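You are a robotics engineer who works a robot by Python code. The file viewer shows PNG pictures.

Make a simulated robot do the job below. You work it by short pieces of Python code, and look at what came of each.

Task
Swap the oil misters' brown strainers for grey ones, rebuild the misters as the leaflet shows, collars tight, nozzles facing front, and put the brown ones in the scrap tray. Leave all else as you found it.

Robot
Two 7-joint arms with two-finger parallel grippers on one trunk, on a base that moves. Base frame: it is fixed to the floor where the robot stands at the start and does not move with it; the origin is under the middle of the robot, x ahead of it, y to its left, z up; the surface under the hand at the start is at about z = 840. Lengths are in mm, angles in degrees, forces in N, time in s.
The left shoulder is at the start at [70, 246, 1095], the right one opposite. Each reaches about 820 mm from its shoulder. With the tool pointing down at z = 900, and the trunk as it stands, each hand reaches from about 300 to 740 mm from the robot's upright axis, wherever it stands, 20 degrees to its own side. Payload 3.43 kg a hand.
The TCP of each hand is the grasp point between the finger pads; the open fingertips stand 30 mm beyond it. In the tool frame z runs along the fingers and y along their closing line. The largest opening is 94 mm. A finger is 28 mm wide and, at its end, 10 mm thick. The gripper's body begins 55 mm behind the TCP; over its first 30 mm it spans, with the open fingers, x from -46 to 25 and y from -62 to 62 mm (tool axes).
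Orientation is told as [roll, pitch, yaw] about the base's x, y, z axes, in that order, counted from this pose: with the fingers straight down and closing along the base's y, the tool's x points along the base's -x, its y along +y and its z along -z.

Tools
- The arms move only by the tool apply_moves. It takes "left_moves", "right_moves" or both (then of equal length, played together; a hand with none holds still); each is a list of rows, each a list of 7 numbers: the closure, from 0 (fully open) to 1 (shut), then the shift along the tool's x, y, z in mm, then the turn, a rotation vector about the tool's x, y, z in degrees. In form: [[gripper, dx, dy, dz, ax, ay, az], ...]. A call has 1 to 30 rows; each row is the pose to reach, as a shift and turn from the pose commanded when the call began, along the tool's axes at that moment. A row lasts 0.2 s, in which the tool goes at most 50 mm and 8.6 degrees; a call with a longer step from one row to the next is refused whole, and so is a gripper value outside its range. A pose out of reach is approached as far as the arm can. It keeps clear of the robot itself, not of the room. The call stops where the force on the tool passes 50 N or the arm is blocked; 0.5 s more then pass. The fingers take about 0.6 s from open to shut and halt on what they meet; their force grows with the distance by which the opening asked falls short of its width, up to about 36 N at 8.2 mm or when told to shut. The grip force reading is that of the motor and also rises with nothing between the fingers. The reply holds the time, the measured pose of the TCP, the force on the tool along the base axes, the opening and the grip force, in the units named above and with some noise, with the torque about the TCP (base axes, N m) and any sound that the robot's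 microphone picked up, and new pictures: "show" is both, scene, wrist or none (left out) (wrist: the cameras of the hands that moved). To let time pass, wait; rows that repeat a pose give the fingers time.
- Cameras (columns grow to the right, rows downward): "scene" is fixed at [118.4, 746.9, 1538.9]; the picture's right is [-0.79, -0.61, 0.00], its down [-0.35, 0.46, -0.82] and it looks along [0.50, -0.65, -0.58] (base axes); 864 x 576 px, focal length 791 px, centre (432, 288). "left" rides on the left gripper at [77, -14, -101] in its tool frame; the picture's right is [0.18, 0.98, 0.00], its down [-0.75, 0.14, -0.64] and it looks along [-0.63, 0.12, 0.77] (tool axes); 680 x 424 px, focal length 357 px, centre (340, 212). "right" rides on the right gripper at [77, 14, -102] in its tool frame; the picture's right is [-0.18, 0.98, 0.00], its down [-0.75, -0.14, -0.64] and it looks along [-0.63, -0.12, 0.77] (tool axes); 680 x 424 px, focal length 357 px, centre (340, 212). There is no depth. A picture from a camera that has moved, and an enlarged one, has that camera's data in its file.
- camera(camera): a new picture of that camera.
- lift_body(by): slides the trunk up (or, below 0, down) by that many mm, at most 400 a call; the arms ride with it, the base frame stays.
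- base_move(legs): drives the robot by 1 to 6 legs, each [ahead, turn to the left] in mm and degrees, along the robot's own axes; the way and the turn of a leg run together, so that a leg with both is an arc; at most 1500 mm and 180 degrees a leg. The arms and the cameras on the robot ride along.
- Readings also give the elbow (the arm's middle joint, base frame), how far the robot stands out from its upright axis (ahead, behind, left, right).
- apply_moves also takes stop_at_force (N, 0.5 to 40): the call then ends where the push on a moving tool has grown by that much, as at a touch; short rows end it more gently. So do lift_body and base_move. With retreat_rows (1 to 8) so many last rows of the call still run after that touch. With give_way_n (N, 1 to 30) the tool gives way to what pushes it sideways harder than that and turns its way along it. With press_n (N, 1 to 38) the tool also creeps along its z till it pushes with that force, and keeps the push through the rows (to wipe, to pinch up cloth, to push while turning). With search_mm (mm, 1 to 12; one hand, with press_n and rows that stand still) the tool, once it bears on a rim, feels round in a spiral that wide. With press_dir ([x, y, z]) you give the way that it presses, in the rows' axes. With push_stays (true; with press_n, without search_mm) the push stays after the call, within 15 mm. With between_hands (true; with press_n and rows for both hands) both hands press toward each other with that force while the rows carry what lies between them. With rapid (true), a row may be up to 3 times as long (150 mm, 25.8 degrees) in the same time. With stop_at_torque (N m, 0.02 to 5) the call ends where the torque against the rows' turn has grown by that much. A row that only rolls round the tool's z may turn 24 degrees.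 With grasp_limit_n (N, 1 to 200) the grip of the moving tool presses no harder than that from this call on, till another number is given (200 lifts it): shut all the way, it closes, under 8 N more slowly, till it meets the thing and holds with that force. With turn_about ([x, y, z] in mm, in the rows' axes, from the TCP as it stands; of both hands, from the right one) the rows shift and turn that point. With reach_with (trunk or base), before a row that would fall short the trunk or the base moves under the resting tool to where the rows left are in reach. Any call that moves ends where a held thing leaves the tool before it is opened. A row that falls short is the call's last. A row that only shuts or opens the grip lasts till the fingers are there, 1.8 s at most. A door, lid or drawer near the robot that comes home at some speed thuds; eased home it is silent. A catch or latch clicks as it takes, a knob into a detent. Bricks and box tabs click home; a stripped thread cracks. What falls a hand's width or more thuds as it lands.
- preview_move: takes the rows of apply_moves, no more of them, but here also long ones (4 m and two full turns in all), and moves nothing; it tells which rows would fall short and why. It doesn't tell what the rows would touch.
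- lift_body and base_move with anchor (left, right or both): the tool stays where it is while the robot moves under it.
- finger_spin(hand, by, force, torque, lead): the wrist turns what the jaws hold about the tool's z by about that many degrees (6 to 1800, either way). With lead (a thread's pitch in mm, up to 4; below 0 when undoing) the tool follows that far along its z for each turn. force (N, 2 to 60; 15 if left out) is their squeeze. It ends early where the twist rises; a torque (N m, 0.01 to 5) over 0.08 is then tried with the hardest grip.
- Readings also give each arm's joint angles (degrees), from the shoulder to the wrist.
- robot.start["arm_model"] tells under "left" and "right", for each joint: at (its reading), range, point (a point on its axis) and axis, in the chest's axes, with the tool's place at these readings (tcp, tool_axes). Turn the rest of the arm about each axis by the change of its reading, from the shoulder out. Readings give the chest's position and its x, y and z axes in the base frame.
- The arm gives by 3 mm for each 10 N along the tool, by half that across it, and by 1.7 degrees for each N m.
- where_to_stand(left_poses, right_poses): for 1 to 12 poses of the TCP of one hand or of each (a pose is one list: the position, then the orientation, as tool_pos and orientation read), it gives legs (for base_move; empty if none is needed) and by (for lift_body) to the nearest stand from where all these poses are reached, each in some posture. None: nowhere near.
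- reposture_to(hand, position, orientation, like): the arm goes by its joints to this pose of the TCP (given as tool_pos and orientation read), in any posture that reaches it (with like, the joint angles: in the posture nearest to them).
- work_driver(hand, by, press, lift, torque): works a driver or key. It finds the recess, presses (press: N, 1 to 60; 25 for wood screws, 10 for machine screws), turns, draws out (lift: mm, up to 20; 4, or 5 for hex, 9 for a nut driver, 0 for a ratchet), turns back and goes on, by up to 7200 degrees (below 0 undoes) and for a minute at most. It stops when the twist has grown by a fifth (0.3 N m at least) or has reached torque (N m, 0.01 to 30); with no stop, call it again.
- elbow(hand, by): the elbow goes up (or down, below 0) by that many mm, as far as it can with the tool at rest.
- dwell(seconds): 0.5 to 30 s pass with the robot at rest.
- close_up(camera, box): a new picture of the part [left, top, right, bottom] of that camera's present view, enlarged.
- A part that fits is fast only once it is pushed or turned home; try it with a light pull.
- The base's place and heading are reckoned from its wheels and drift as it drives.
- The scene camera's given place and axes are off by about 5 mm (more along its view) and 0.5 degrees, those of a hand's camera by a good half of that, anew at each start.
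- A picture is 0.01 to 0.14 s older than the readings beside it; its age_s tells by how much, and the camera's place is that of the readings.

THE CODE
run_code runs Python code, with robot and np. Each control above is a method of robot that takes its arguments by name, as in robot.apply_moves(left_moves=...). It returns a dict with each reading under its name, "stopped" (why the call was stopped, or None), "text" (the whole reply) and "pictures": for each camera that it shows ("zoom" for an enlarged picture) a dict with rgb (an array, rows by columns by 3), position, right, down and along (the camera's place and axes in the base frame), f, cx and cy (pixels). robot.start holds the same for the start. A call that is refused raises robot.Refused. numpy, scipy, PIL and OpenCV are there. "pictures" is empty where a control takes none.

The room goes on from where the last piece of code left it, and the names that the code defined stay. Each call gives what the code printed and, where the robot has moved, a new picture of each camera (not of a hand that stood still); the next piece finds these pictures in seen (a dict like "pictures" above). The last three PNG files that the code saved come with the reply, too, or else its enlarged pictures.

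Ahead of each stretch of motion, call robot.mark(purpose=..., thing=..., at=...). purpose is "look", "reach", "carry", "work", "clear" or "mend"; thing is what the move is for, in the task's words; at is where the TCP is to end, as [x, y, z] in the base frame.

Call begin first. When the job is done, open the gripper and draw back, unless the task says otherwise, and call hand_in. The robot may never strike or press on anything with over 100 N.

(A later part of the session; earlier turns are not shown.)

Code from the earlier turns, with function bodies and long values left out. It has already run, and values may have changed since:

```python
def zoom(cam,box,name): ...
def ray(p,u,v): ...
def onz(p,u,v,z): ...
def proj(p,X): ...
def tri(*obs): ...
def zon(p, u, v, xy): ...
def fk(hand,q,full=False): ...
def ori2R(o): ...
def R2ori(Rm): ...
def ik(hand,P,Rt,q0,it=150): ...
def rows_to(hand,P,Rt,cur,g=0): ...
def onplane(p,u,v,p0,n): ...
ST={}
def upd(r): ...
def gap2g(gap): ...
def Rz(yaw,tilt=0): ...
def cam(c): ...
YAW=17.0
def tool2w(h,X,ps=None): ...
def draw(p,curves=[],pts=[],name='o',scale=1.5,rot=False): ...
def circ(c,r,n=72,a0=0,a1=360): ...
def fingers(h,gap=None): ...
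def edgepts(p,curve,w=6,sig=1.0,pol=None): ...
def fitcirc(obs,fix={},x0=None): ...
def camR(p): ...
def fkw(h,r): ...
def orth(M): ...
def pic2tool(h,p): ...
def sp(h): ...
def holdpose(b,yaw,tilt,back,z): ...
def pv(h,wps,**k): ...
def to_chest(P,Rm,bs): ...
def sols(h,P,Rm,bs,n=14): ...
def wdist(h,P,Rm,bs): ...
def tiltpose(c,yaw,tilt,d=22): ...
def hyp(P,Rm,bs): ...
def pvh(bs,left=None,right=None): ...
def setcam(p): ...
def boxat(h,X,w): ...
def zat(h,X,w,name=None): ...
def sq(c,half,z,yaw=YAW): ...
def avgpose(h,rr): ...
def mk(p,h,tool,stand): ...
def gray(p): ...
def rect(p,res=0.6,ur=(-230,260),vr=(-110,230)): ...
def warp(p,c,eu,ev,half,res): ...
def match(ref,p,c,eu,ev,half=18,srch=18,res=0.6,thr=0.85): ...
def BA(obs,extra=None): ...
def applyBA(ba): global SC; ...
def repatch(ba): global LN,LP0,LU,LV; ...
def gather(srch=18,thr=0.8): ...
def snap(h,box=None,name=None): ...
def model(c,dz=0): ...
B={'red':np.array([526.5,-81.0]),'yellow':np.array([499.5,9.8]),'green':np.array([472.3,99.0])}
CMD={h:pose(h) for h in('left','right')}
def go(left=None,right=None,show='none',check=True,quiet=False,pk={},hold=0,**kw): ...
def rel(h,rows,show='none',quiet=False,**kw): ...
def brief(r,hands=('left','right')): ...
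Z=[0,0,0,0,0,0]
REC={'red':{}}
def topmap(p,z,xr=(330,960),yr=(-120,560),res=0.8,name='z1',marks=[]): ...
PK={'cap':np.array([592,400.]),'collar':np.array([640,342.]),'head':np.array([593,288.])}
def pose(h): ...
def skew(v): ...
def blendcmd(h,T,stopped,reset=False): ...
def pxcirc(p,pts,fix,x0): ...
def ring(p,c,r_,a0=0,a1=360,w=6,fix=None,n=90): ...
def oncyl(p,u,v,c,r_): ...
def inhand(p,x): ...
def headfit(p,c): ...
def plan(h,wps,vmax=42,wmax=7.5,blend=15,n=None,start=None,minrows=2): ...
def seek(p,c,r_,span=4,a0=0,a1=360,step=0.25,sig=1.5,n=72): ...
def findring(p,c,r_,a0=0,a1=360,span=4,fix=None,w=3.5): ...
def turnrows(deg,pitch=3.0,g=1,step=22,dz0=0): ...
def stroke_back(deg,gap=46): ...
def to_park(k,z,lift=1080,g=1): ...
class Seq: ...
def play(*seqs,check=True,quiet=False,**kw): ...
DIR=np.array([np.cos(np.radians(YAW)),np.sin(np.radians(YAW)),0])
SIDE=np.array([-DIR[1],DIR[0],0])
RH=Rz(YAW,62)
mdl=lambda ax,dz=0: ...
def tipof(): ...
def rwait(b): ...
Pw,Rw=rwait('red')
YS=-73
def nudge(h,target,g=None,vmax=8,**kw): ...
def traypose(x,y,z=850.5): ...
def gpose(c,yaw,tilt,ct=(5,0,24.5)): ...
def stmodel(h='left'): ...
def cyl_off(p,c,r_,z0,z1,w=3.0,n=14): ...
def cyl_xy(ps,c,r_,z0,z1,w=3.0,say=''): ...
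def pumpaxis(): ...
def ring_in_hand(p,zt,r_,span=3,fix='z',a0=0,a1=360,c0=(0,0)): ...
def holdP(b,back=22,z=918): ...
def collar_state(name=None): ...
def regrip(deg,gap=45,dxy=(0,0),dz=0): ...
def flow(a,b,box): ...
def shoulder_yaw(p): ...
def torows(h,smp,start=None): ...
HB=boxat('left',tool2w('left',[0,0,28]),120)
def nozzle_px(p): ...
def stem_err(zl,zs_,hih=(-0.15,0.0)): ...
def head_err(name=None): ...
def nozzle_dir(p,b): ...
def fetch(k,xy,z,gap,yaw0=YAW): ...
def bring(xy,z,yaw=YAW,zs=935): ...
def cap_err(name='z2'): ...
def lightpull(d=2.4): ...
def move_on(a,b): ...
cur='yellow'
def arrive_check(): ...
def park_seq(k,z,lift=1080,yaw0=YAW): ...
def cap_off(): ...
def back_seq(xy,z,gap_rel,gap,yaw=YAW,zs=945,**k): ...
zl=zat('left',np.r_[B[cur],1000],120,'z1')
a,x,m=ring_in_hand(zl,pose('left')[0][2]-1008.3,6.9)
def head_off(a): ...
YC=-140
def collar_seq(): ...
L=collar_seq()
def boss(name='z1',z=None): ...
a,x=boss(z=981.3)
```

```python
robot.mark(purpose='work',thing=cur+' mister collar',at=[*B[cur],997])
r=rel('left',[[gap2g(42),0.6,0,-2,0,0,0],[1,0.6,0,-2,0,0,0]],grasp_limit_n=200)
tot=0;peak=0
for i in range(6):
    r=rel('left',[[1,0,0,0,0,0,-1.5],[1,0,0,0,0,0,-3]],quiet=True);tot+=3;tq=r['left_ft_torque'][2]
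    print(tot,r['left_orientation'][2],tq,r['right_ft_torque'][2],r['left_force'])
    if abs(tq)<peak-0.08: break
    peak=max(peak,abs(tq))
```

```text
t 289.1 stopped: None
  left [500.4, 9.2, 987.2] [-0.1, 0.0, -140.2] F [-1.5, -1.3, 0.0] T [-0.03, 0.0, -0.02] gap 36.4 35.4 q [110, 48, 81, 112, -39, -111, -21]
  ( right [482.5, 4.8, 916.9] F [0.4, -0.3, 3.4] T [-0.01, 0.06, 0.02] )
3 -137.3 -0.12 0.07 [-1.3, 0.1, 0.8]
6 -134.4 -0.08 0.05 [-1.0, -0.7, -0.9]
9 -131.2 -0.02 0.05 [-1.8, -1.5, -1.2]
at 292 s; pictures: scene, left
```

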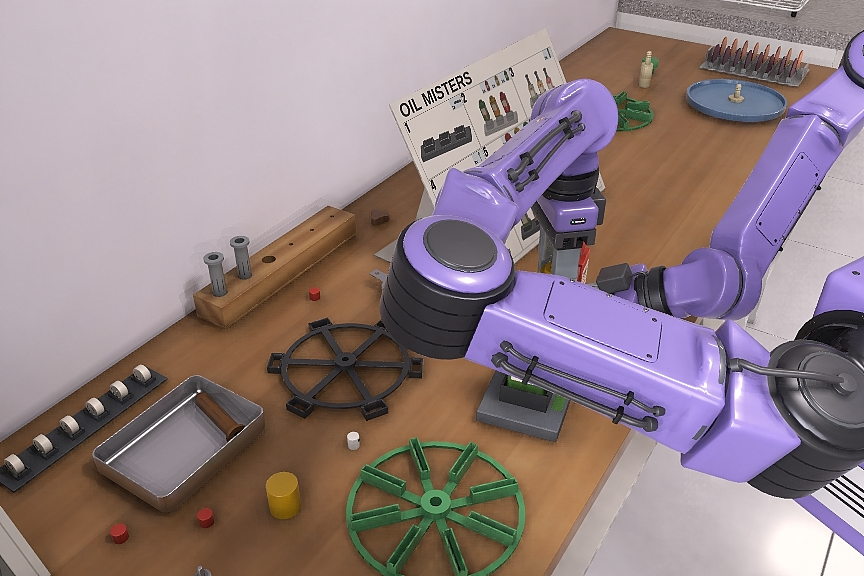

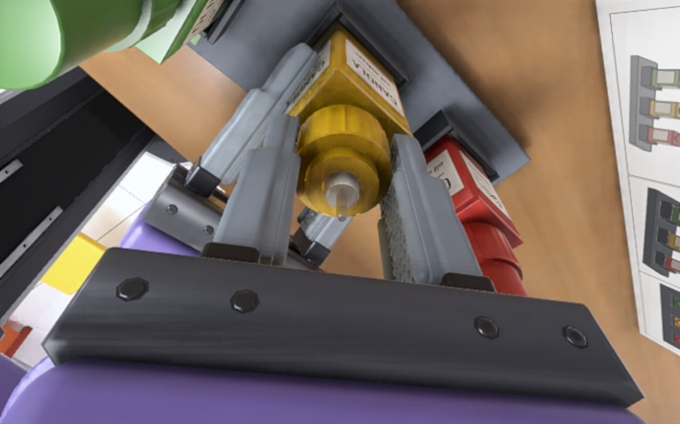

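```python
def unscrew(first,n=3,deg=318):
    r=rel('left',turnrows(-first,3.3,step=23.5),quiet=True);brief(r,['left'])
    for i in range(n):
        r=regrip(deg);print('  regrip',ST['left_tool_pos'],ST['left_orientation'][2],'F',ST['left_force'],'elbow',ST['left_elbow'],'q7',ST['left_joint angles'][6],r['stopped'])
        if r['stopped'] or ST['left_elbow'][2]<1030: raise Exception('look')
        r=rel('left',turnrows(-deg,3.3,step=23.5),stop_at_torque=0.4,quiet=True);brief(r,['left'])
        if r['stopped']: raise Exception('look')
    r=rel('left',[[1,0,0,-d,0,0,0] for d in(2,4,6,8)],stop_at_force=4);brief(r,['right']);return r
r=unscrew(174)
a,x=boss()
```

```text
t 294.4 stopped: None
  left [501.1, 11.0, 989.9] [-0.3, 0.0, 43.4] F [1.7, 1.8, -7.7] T [0.08, -0.2, -0.03] gap 36.4 36.0 q [143, 35, 44, 112, -30, -82, 139]
  ( right [481.6, 3.6, 917.9] F [-1.6, -1.8, 6.5] T [0.13, -0.02, -0.02] )
  regrip [500.4, 10.3, 992.8] 84.8 F [0.2, -0.5, 2.9] elbow [439.5, 328.3, 1088.2] q7 -140.2 None
t 304.2 stopped: None
  left [500.2, 9.9, 994.8] [0.1, 0.0, 43.1] F [-0.4, -0.8, 3.8] T [-0.02, 0.04, -0.08] gap 36.9 35.5 q [143, 35, 44, 111, -28, -83, 139]
  regrip [500.4, 9.5, 992.9] 84.8 F [-0.8, 0.0, 0.2] elbow [445.8, 327.0, 1087.9] q7 -139.8 None
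t 312.8 stopped: None
  left [500.1, 11.0, 995.9] [0.2, -0.2, 42.9] F [0.6, 1.0, -1.1] T [0.0, -0.11, -0.03] gap 36.2 36.5 q [144, 34, 44, 111, -28, -83, 138]
  regrip [500.2, 10.9, 996.0] 84.8 F [0.9, -0.5, 0.3] elbow [444.4, 330.4, 1087.5] q7 -139.5 None
t 321.2 stopped: None
  left [501.1, 10.1, 999.8] [0.2, 0.1, 42.9] F [0.0, 0.0, -0.3] T [0.0, 0.01, -0.03] gap 37.4 35.8 q [144, 35, 44, 111, -28, -83, 138]
t 322.5 stopped: None
  left [498.9, 10.2, 1006.8] [0.1, 0.0, 42.9] F [-0.4, -0.2, -0.8] T [0.01, 0.04, -0.01] gap 37.4 35.8 q [145, 34, 44, 111, -26, -84, 138]
t 322.5 stopped: None
  right [482.1, 5.2, 916.6] [-0.2, -61.8, 16.6] F [-0.1, 0.5, 0.6] T [0.02, -0.03, -0.03] gap 49.8 35.9 q [111, 2, 61, 116, -137, -69, 133]
  boss in hand [-0.17  0.    7.01] at [ 499.28   10.3  1000.29   13.5 ] 0.022 elbow [374.6, 307.6, 1287.6]
at 322 s; pictures: scene, left, z1.png
```

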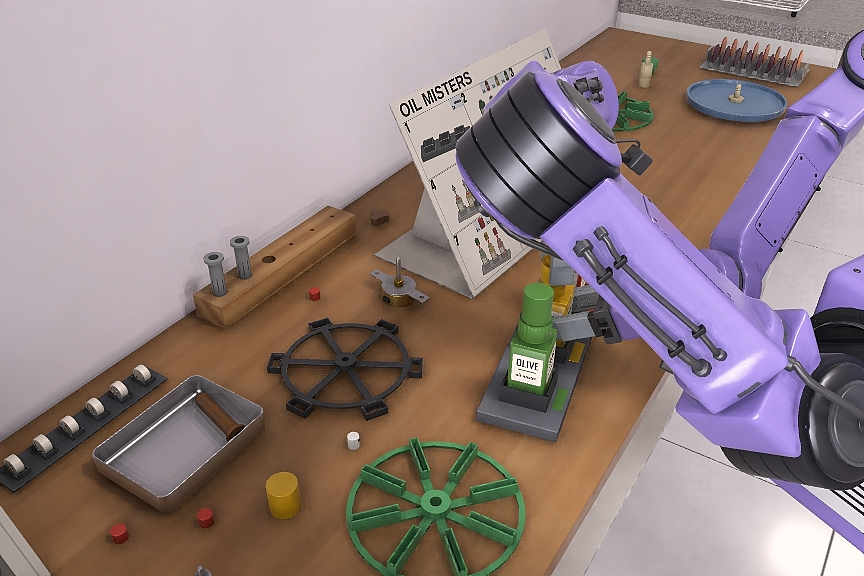

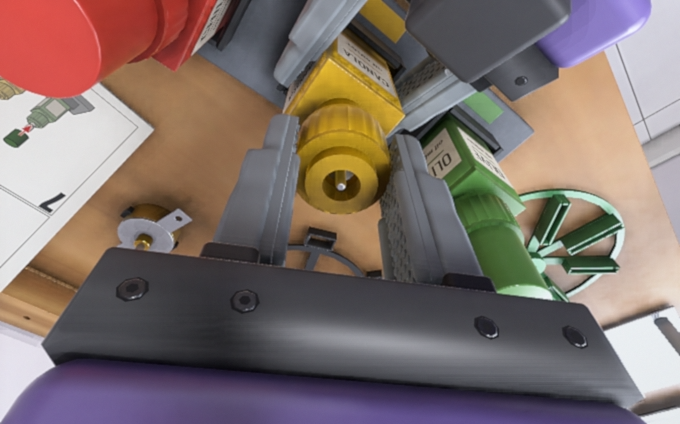

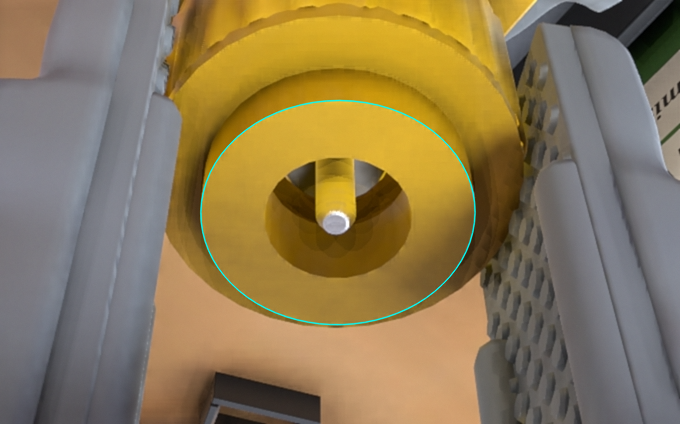

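```python
def collar_park(a):
    z=870.2+a[2]+0.6;p,Rc=CMD['left'];y0=R2ori(Rc)[2]
    L=park_seq('collar',z,yaw0=y0)
    R=Seq('right').wait(6).grip(gap2g(61),2).mv((np.r_[B[cur],1004]-21*DIR,RH,gap2g(61)),vmax=25).grip(gap2g(34),1)
    robot.mark(purpose='carry',thing=cur+' mister collar',at=L.cur[0].tolist())
    r=play(L,R);REC[cur]['collar_park']=pose('left')
    zr=zat('right',np.r_[B[cur],978],150);zs_=zat('scene',np.r_[B[cur],980],100,'z2')
    xy=cyl_xy([zr,zs_],B[cur],6.1,978,985,say='pump');draw(zr,mdl(xy)+fingers('right'),name='z1',rot=True);return xy
B[cur]=np.array([500.1,10.4])
pxy=collar_park(a)
```

```text
t 326.2 stopped: None
  left [641.2, 343.6, 876.4] [0.1, -0.1, 17.1] F [0.4, -0.6, 3.7] T [-0.04, 0.07, 0.06] gap 37.4 36.1 q [132, 79, 37, 90, -54, -94, 72]
  right [481.2, 4.8, 1003.4] [-0.1, -61.8, 16.6] F [0.0, -0.9, -0.2] T [-0.01, -0.04, -0.01] gap 34.4 0.1 q [122, 7, 68, 118, -124, -64, 124]
  elbows [332.3, 462.7, 1131.7] [239.6, -334.2, 1244.1]
pump [498.62  10.36] offs [ 0.24 -1.34] dr [0.2  0.02]
at 326 s; pictures: scene, right, left, z2.png, z1.png
```

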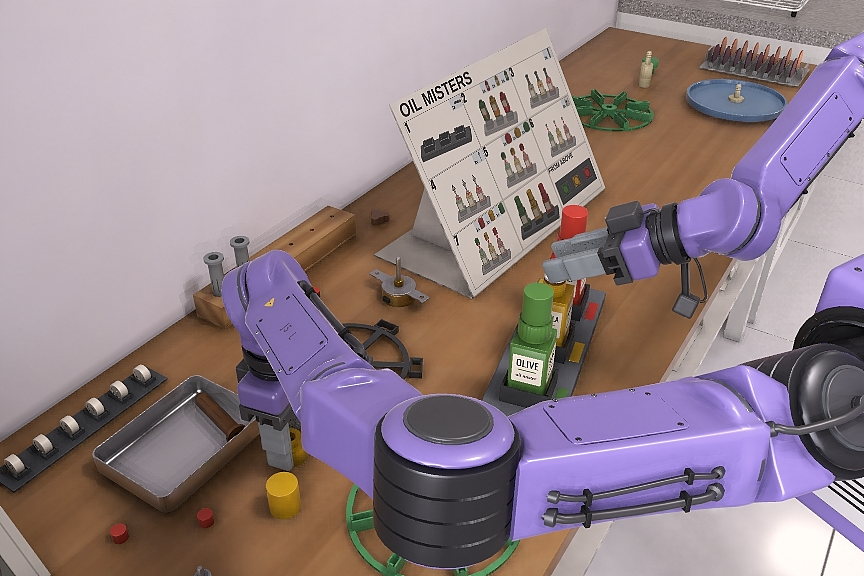

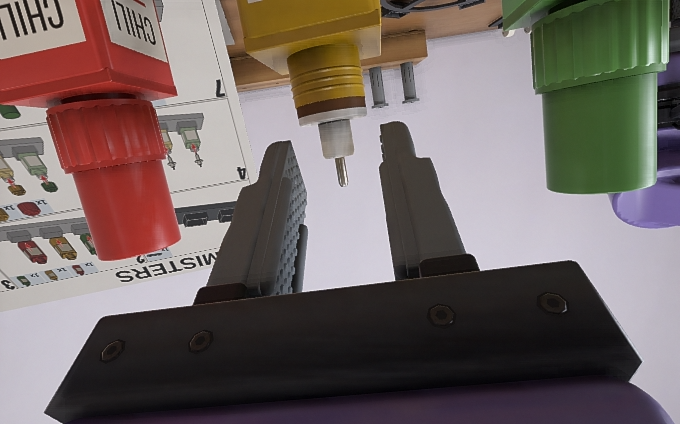

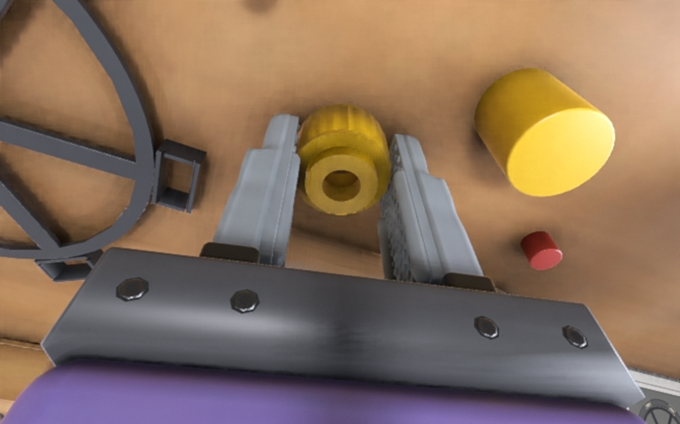

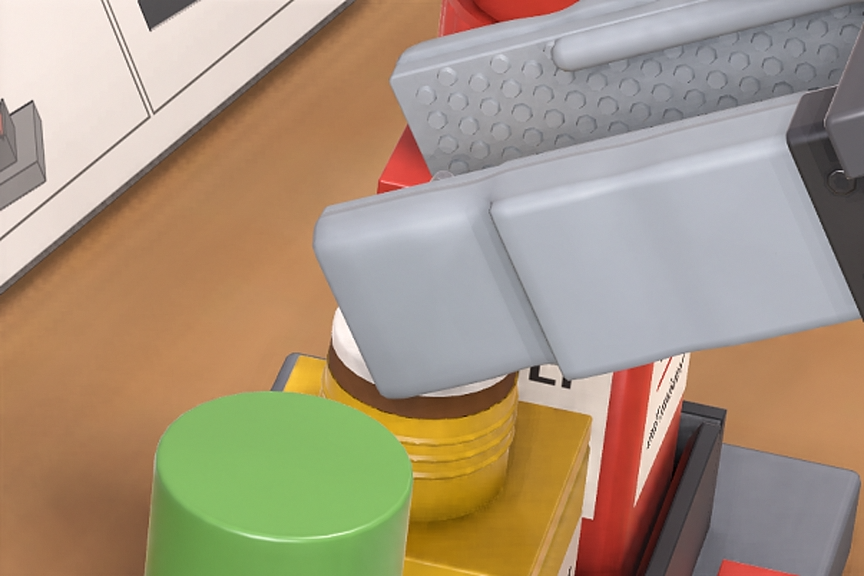

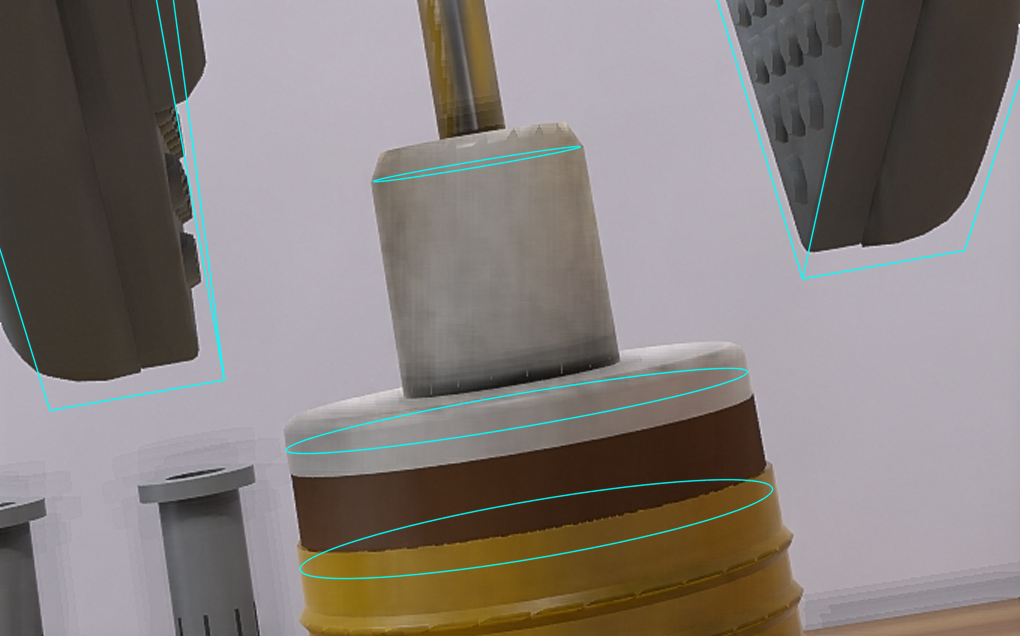

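```python
def pump_grasp(zfl,xy):
    tgt=np.r_[xy,zfl+27.0]-17*DIR;P,_=pose('right')
    R=Seq('right').mv((CMD['right'][0]*0.5+P*0.5+(tgt-P),RH,gap2g(24)),vmax=3)
    p,_=CMD['left'];g=gap2g(48)
    L=Seq('left').grip(g,2).mv((np.r_[p[:2],935],Rz(YAW),g),([p[0]-20,p[1]-40,1060],Rz(-25),gap2g(55)),(np.r_[B[cur]+[45,165],1130],Rz(-95),gap2g(60)))
    robot.mark(purpose='reach',thing=cur+' mister pump',at=tgt.tolist())
    r=play(L,R)
    zr=zat('right',np.r_[B[cur],978],150);draw(zr,mdl(xy,zfl-973.3)+fingers('right'),name='z1',rot=True)
    zl=zat('left',np.r_[B[cur],980],114);draw(zl,mdl(xy),name='z2')
    print('  pump sideways in hand',cyl_off(zr,tool2w('right',[14.86,0,28.41]),6.1,zfl+4,zfl+11))
zr=zat('right',np.r_[B[cur],978],150);zs_=zat('scene',np.r_[B[cur],970],100)
nxy=cyl_xy([zr,zs_],B[cur],13.5,967.8,970,say='flange')
pump_grasp(974.3,nxy)
```

```text
flange [496.98   9.97] offs [ 0.16 -2.98] dr [-0.04 -0.02]
t 331.8 stopped: None
  left [544.7, 176.6, 1129.9] [0.1, 0.0, -95.0] F [0.9, 0.0, 0.0] T [-0.01, 0.0, -0.01] gap 59.7 0.2 q [147, 64, 59, 103, -13, -134, 11]
  right [481.4, 4.4, 1000.3] [-0.1, -61.8, 16.6] F [-0.1, 0.3, 0.3] T [0.0, -0.04, 0.0] gap 23.6 0.0 q [122, 7, 68, 118, -124, -64, 124]
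  elbows [345.8, 425.9, 1212.5] [240.4, -332.9, 1241.4]
  pump sideways in hand (array([-0.18,  0.98]), np.float64(0.7600000000000033), np.float64(0.1200000000000001))
at 332 s; pictures: scene, right, left, z1.png, z2.png
```

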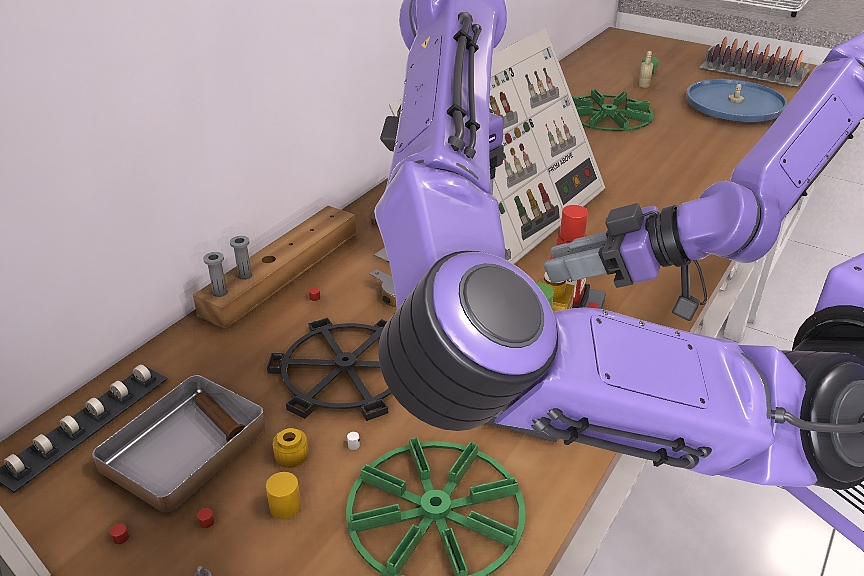

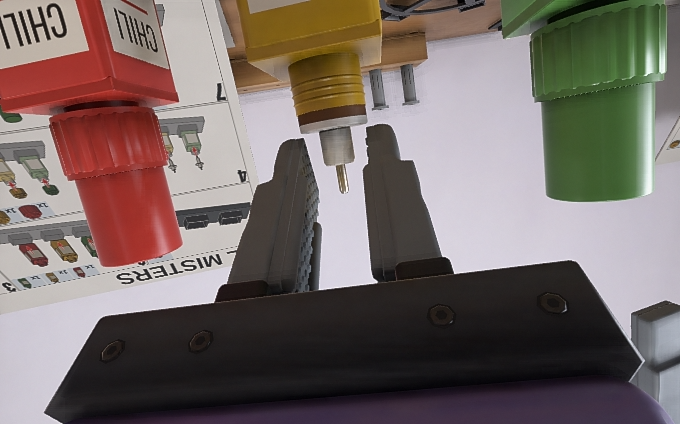

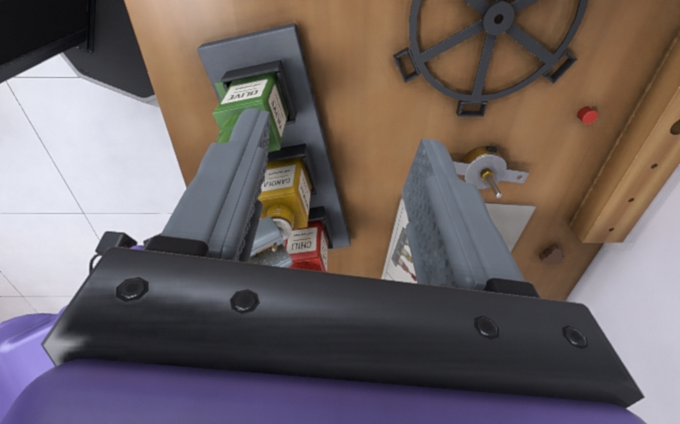

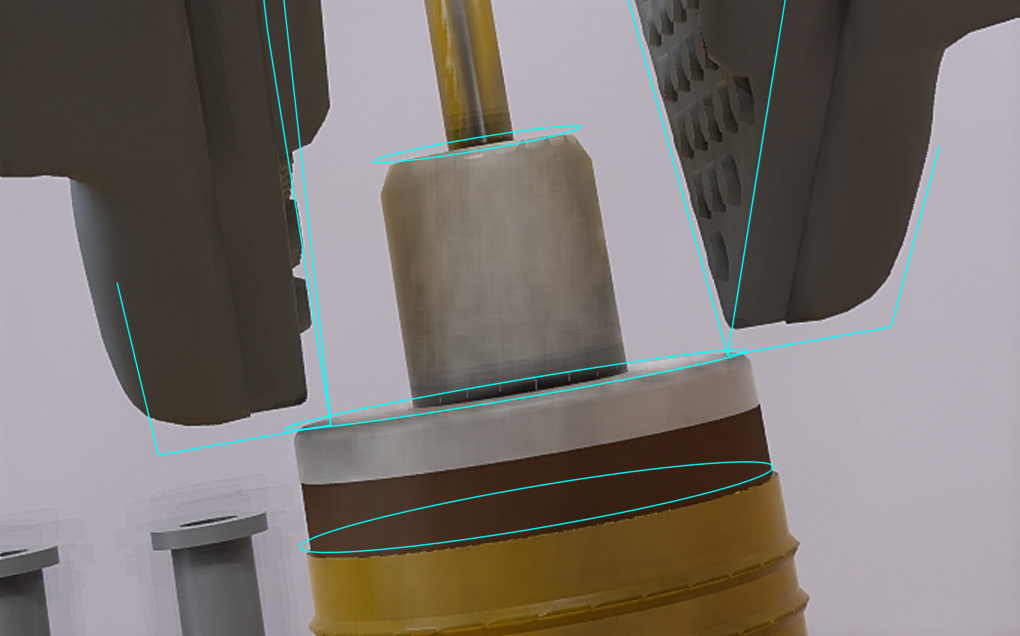

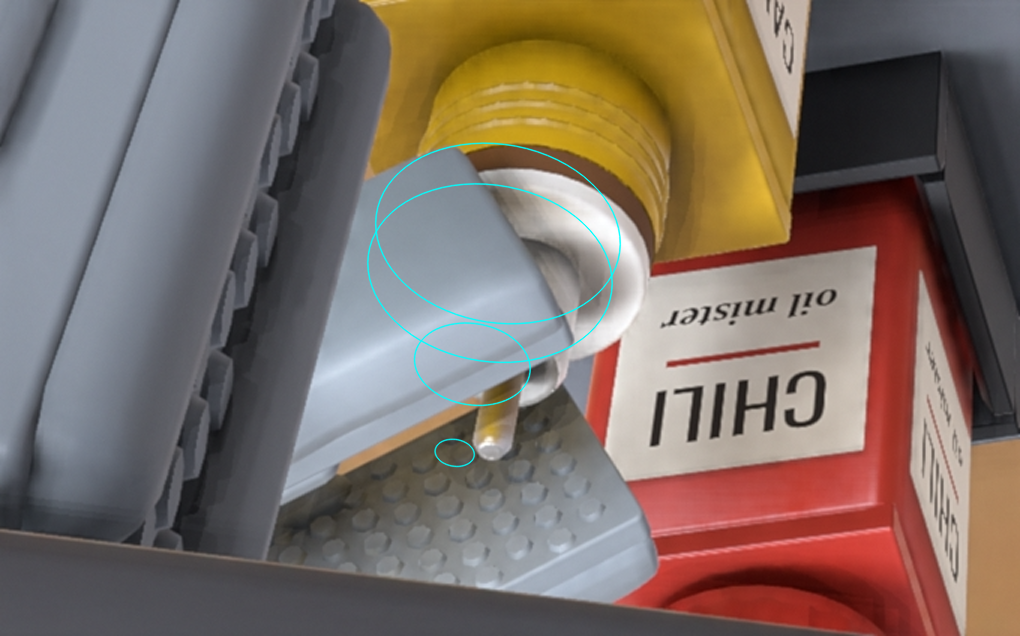

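```python
B[cur]=np.array([500.4,10.6])
Pc,Rc=CMD['right'];P,_=pose('right')
tgt=Pc+3.0*DIR+0.6*SIDE+[0,0,0.2]
r=play(Seq('right').mv((tgt,Rc,gap2g(20)),vmax=3),quiet=True)
r=rel('right',[[1]+Z],grasp_limit_n=22)
REC[cur]['pump']=pose('right');zr=zat('right',np.r_[B[cur],978],150);draw(zr,mdl(B[cur]),name='z1',rot=True)
def pump_out():
    Pp=np.r_[(REC[cur]['pump'][0][:2]+CMD['right'][0][:2])/2,0]
    robot.mark(purpose='carry',thing=cur+' mister pump',at=(Pp+[0,0,1100]).tolist())
    r=play(Seq('right').mv((Pp+[0,0,1030],RH,1),vmax=10).mv((Pp+[0,0,1100],RH,1),vmax=28) if False else Seq('right').mv((Pp+[0,0,1100],RH,1),vmax=20))
    zl=zat('left',np.r_[B[cur],990],160,'z2')
pump_out()
```

```text
t 333.6 stopped: None
  right [484.5, 7.5, 1001.7] [-0.2, -61.8, 16.6] F [0.3, -0.2, 0.3] T [-0.01, -0.02, -0.02] gap 11.5 21.0 q [122, 6, 68, 118, -124, -64, 124]
t 335.5 stopped: None
  right [485.0, 7.2, 1099.1] [-0.1, -62.0, 16.7] F [0.2, 0.3, 0.6] T [-0.01, 0.01, 0.0] gap 11.5 20.4 q [133, 11, 75, 115, -107, -59, 110]
  elbows [345.8, 425.9, 1212.5] [202.7, -338.0, 1288.8]
at 335 s; pictures: scene, right, z1.png, z2.png
```

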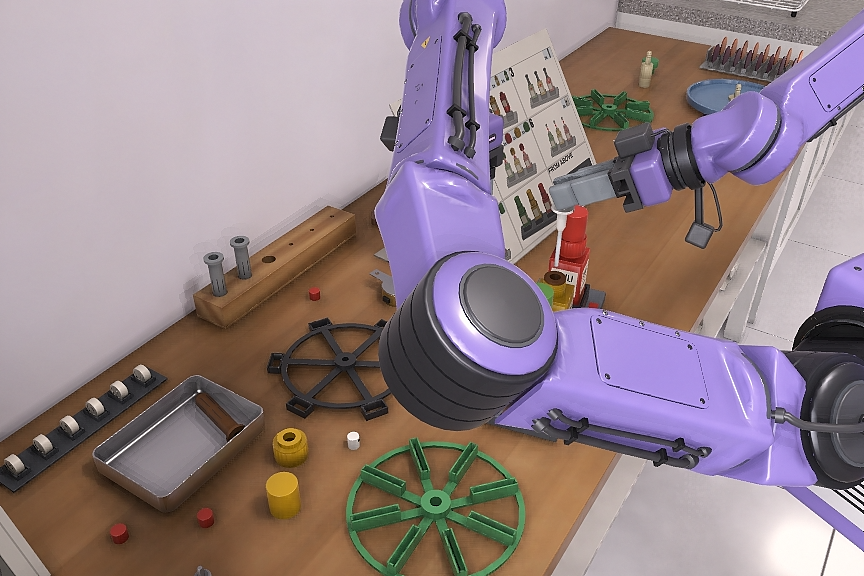

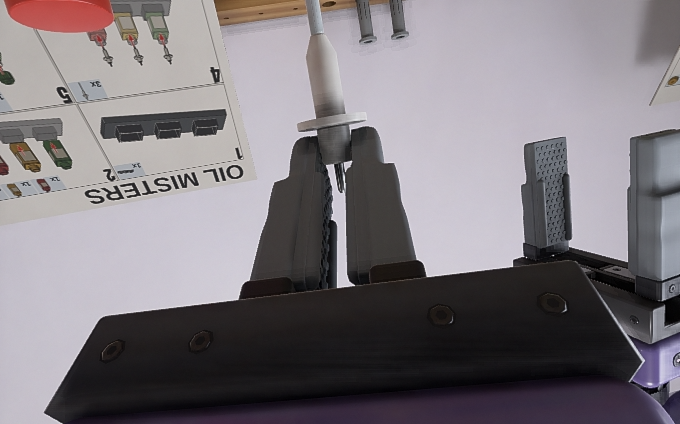

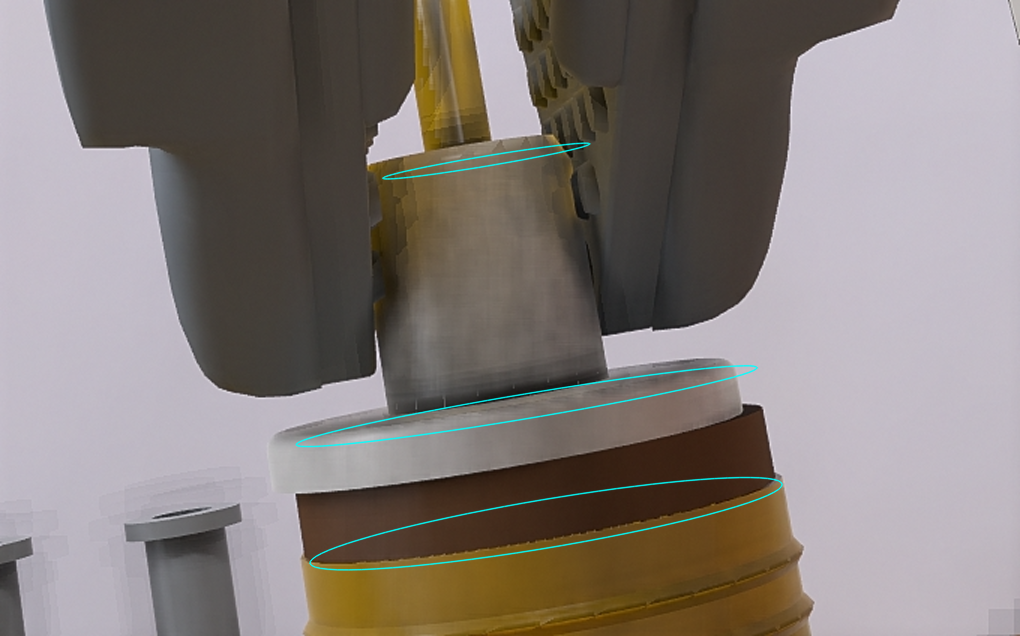

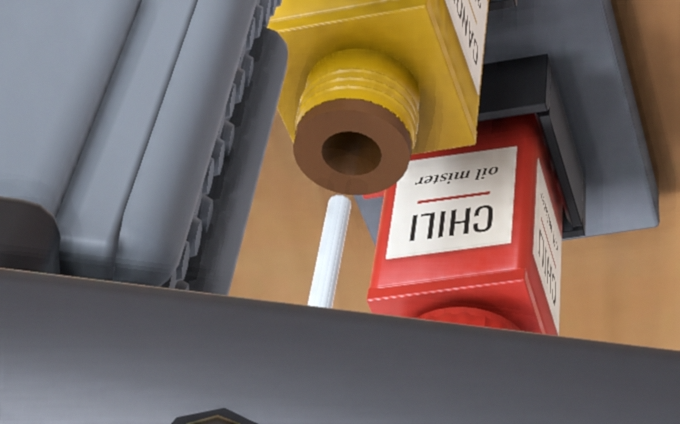

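```python
def rwait(b):
    if b=='yellow': y=48;c=np.r_[B[b],1006]-75*DIR-150*SIDE
    else: y=48;c=np.r_[B[b],1006]-95*DIR-215*SIDE
    return c-17*np.array([np.cos(np.radians(y)),np.sin(np.radians(y)),0]),Rz(y,62)
def to_brown():
    global Pw,Rw
    Pw,Rw=rwait(cur);q,_=CMD['right']
    R=Seq('right').mv((q-55*DIR-45*SIDE+[0,0,4],Rz(25,62),1),(Pw+[0,0,85]+15*SIDE,Rz(42,62),1),(Pw,Rw,1))
    L=Seq('left').wait(3).mv((np.r_[B[cur]+[3,25],1085],Rz(YS-4),gap2g(42)),(np.r_[B[cur],1050],Rz(YS),gap2g(38)),(np.r_[B[cur],1006],Rz(YS),gap2g(37)),vmax=36)
    robot.mark(purpose='reach',thing='brown strainer of the '+cur+' mister',at=L.cur[0].tolist())
    r=play(L,R);return look_brown()
def look_brown():
    zl=zat('left',np.r_[B[cur],972],150);zr=zat('right',np.r_[B[cur],975],114)
    xs,m,e=findring(zl,np.r_[B[cur],970.5],13.5,fix={'r':13.49});a=inhand(zl,xs);print('  brown',xs,m,'in hand',a)
    draw(zl,[circ(xs[:3],xs[3])]+fingers('left'),name='z1');draw(zr,[circ(xs[:3],xs[3])]+fingers('left'),name='z2',rot=True);return a,xs
zl=zat('left',np.r_[B[cur],990],160);xs,m,e=findring(zl,np.r_[B[cur],970.5],13.5);print(xs,m);B[cur]=xs[:2].copy()
a,xs=to_brown()
```

```text
[500.96  10.48 970.5   13.43] 0.04270685885469572
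t 338.4 stopped: None
  left [500.4, 10.9, 1006.8] [0.2, 0.1, -73.2] F [-0.3, 0.1, -0.2] T [-0.01, 0.02, -0.03] gap 37.4 0.1 q [131, 43, 61, 111, -34, -97, 34]
  right [460.4, -168.2, 1005.7] [0.1, -61.9, 47.6] F [0.4, 0.5, 0.2] T [-0.01, 0.0, -0.05] gap 11.5 20.3 q [114, 54, 65, 124, -72, -18, -1]
  elbows [404.6, 328.1, 1232.2] [99.0, -505.3, 1165.1]
  brown [500.14  11.51 969.65  13.49] 0.022302645392771936 in hand [ 1.79  0.15 36.83]
at 338 s; pictures: scene, right, left, z1.png, z2.png
```

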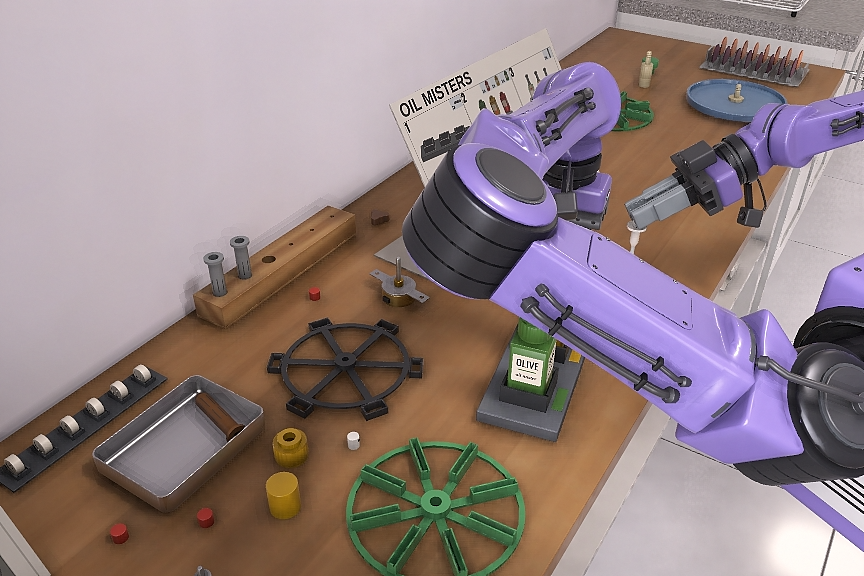

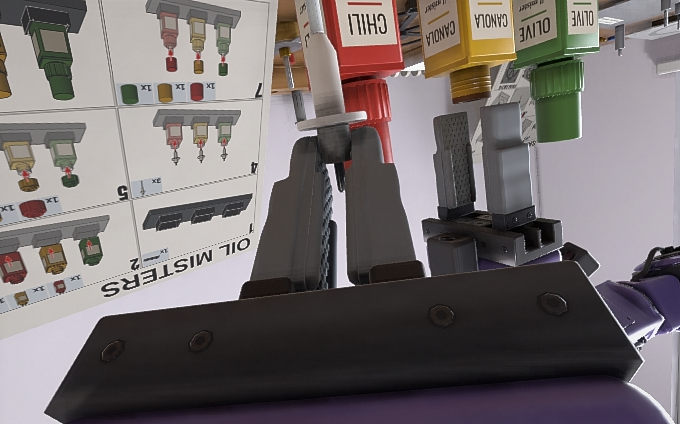

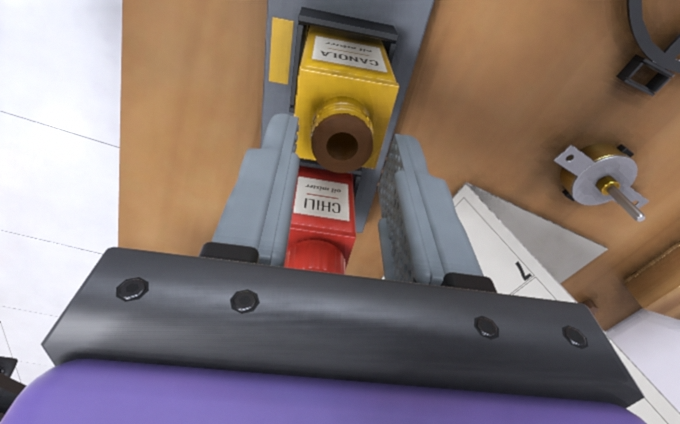

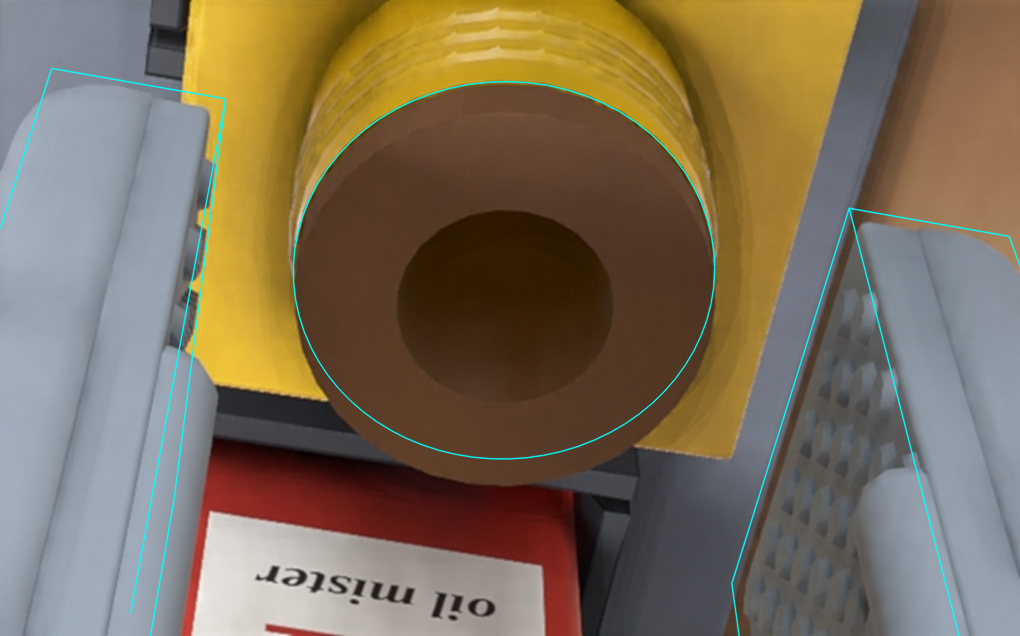

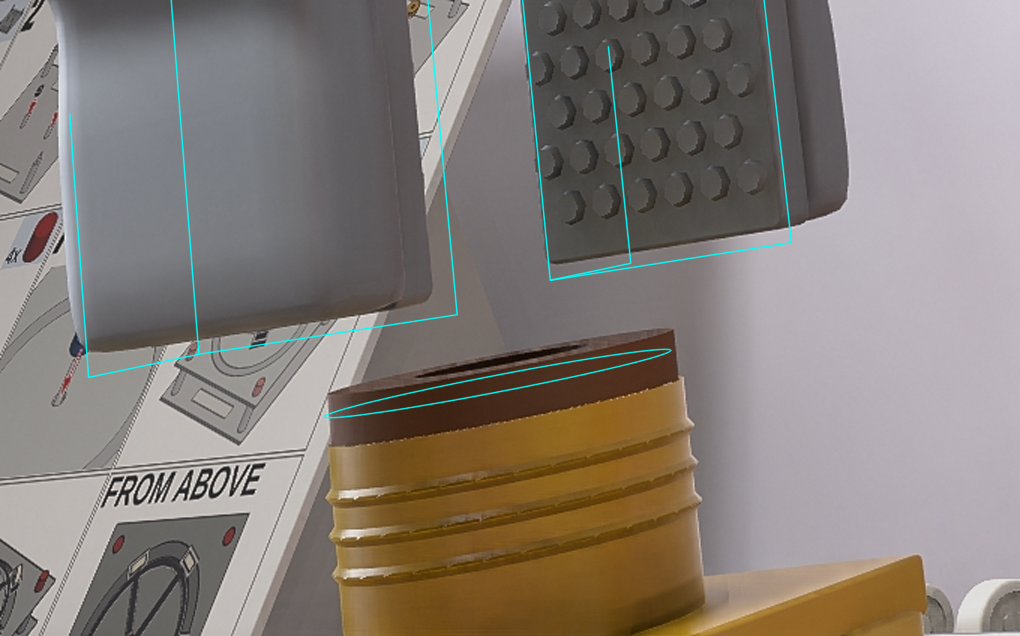

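```python
def look_brown():
    zl=zat('left',np.r_[B[cur],972],150);zr=zat('right',np.r_[B[cur],975],114)
    xh,m,e=findring(zl,np.r_[B[cur],970.5],6.85,span=3);xs,m2,e=findring(zl,xh[:3],13.5,span=0.3,a0=-170+(YS+73),a1=20+(YS+73),fix={'r':13.49},w=2.5)
    xo,m3,e=findring(zl,xh[:3],13.5,span=0.25,w=2.5)
    a=inhand(zl,xh);print('  bore',xh,m,'in hand',a,'rim r',xo[3],m3,'-> z_t',a[2]+(13.49/xo[3]-1)*(a[2]+101.6))
    draw(zl,[circ(xh[:3],xh[3]),circ(xo[:3],xo[3])],name='z1');draw(zr,[circ(xh[:3],13.5)]+fingers('left'),name='z2',rot=True);return a,xh
a,xh=look_brown()
Pc,Rc=CMD['left'];P,_=pose('left');print(P,Pc)
robot.mark(purpose='reach',thing='brown strainer of the '+cur+' mister',at=[*B[cur],997])
r=play(Seq('left').mv((np.r_[Pc[:2]+0.6*(xh[:2]-Pc[:2]),Pc[2]-9.4],Rz(YS),gap2g(34)),vmax=6))
a,xh=look_brown()
```

```text
bore [500.93  10.13 970.5    6.95] 0.023519157325869067 in hand [ 0.25  0.51 35.98] rim r 13.484597300956137 0.018760721700089356 -> z_t 36.036928127537706
[ 500.39    9.7  1006.48] [ 500.79   10.28 1006.12]
t 339.3 stopped: None
  left [501.3, 9.3, 998.1] [-0.2, -0.3, -73.2] F [0.1, -0.2, -0.8] T [-0.02, 0.0, 0.01] gap 34.2 0.2 q [130, 44, 60, 111, -35, -96, 34]
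  elbows [406.6, 333.6, 1229.5] [99.0, -505.3, 1165.1]
  bore [500.94   9.   970.5    6.98] 0.020671072072347307 in hand [-0.13 -0.63 27.45] rim r 13.530540244400667 0.02412922345569868 -> z_t 27.06728385713817
at 339 s; pictures: scene, left, z1.png, z2.png
```

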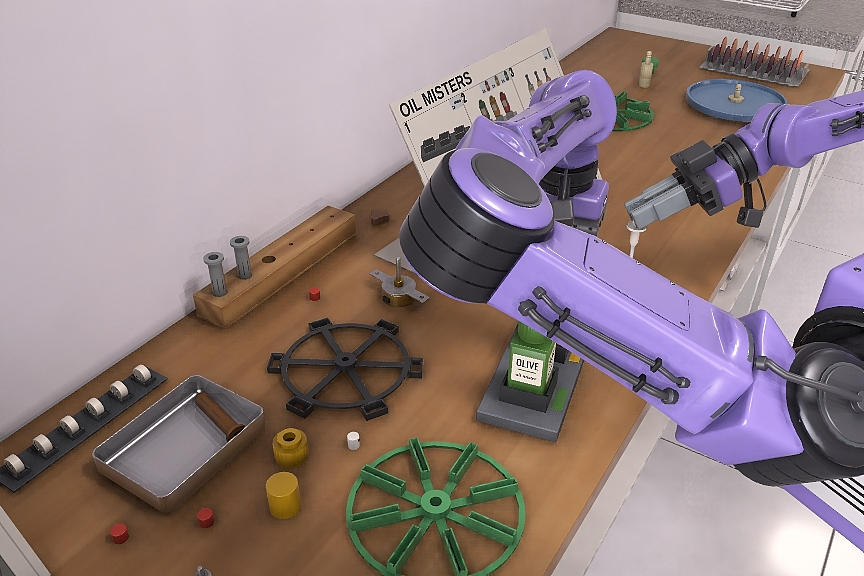

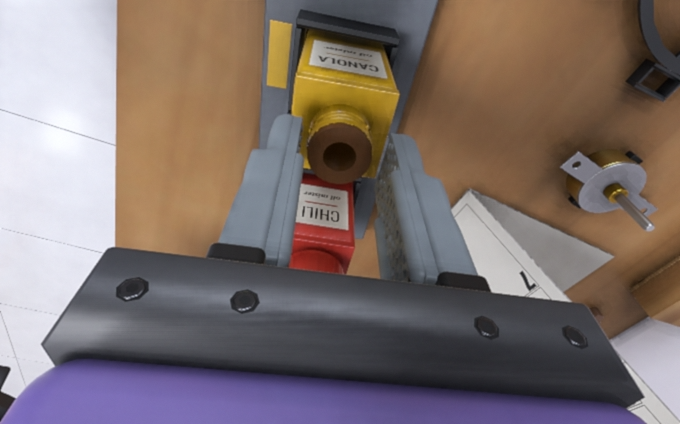

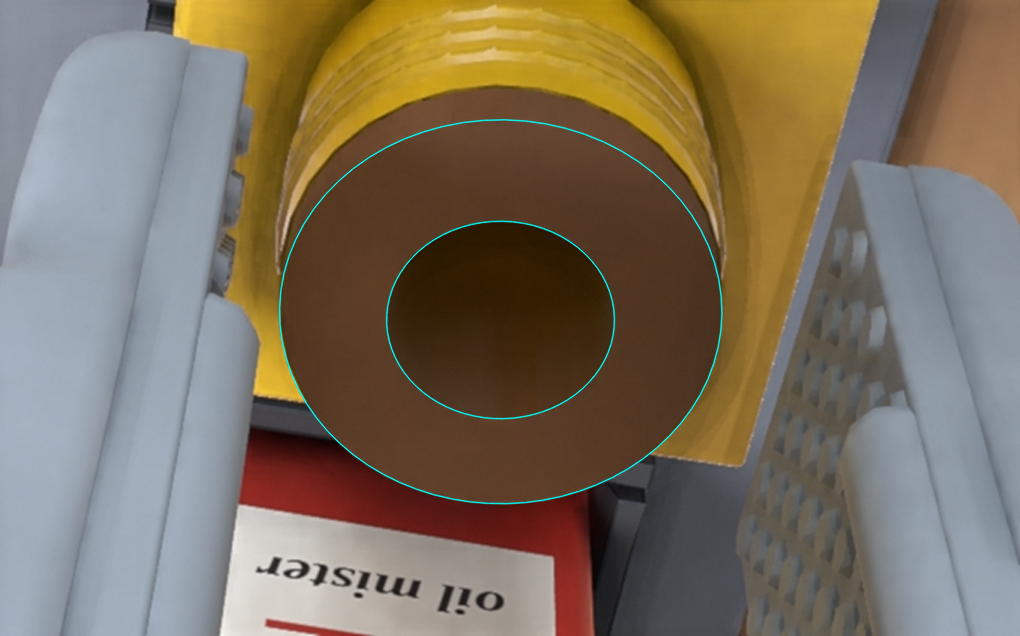

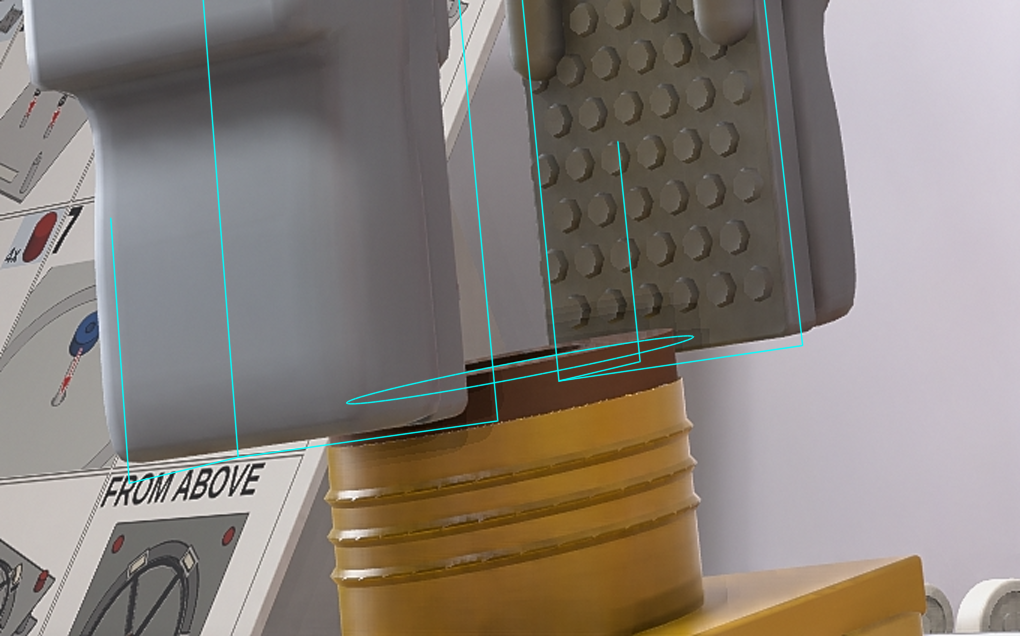

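```python
def brown_out(dz,dy=0):
    robot.mark(purpose='carry',thing='brown strainer of the '+cur+' mister',at=[*B[cur],1105])
    r=rel('left',[[gap2g(31),0,dy,dz,0,0,0],[1,0,dy,dz,0,0,0]],grasp_limit_n=14)
    zl=zat('left',np.r_[B[cur],972],150,'z1')
    Pq=(CMD['left'][0]+pose('left')[0])/2
    r=play(Seq('left').mv((np.r_[Pq[:2],Pq[2]+9],Rz(YS),1),vmax=5),quiet=True)
    zr=zat('right',np.r_[B[cur],965],160);draw(zr,[circ(np.r_[B[cur],966.7],13.7)],name='z2',rot=True);brief(r,['left'])
    return Pq
Pq=brown_out(0.8,-0.4)
```

```text
t 340.2 stopped: None
  left [501.6, 10.4, 995.5] [0.0, -0.1, -73.2] F [0.3, -0.7, 0.5] T [-0.02, -0.03, -0.03] gap 26.2 13.4 q [130, 43, 60, 111, -35, -96, 34]
t 341.0 stopped: None
  left [501.5, 9.8, 1004.9] [-0.2, -0.1, -73.3] F [0.2, 0.1, 0.7] T [0.01, 0.03, 0.04] gap 26.2 13.6 q [131, 43, 60, 111, -33, -97, 34]
at 341 s; pictures: scene, left, z1.png, z2.png
```

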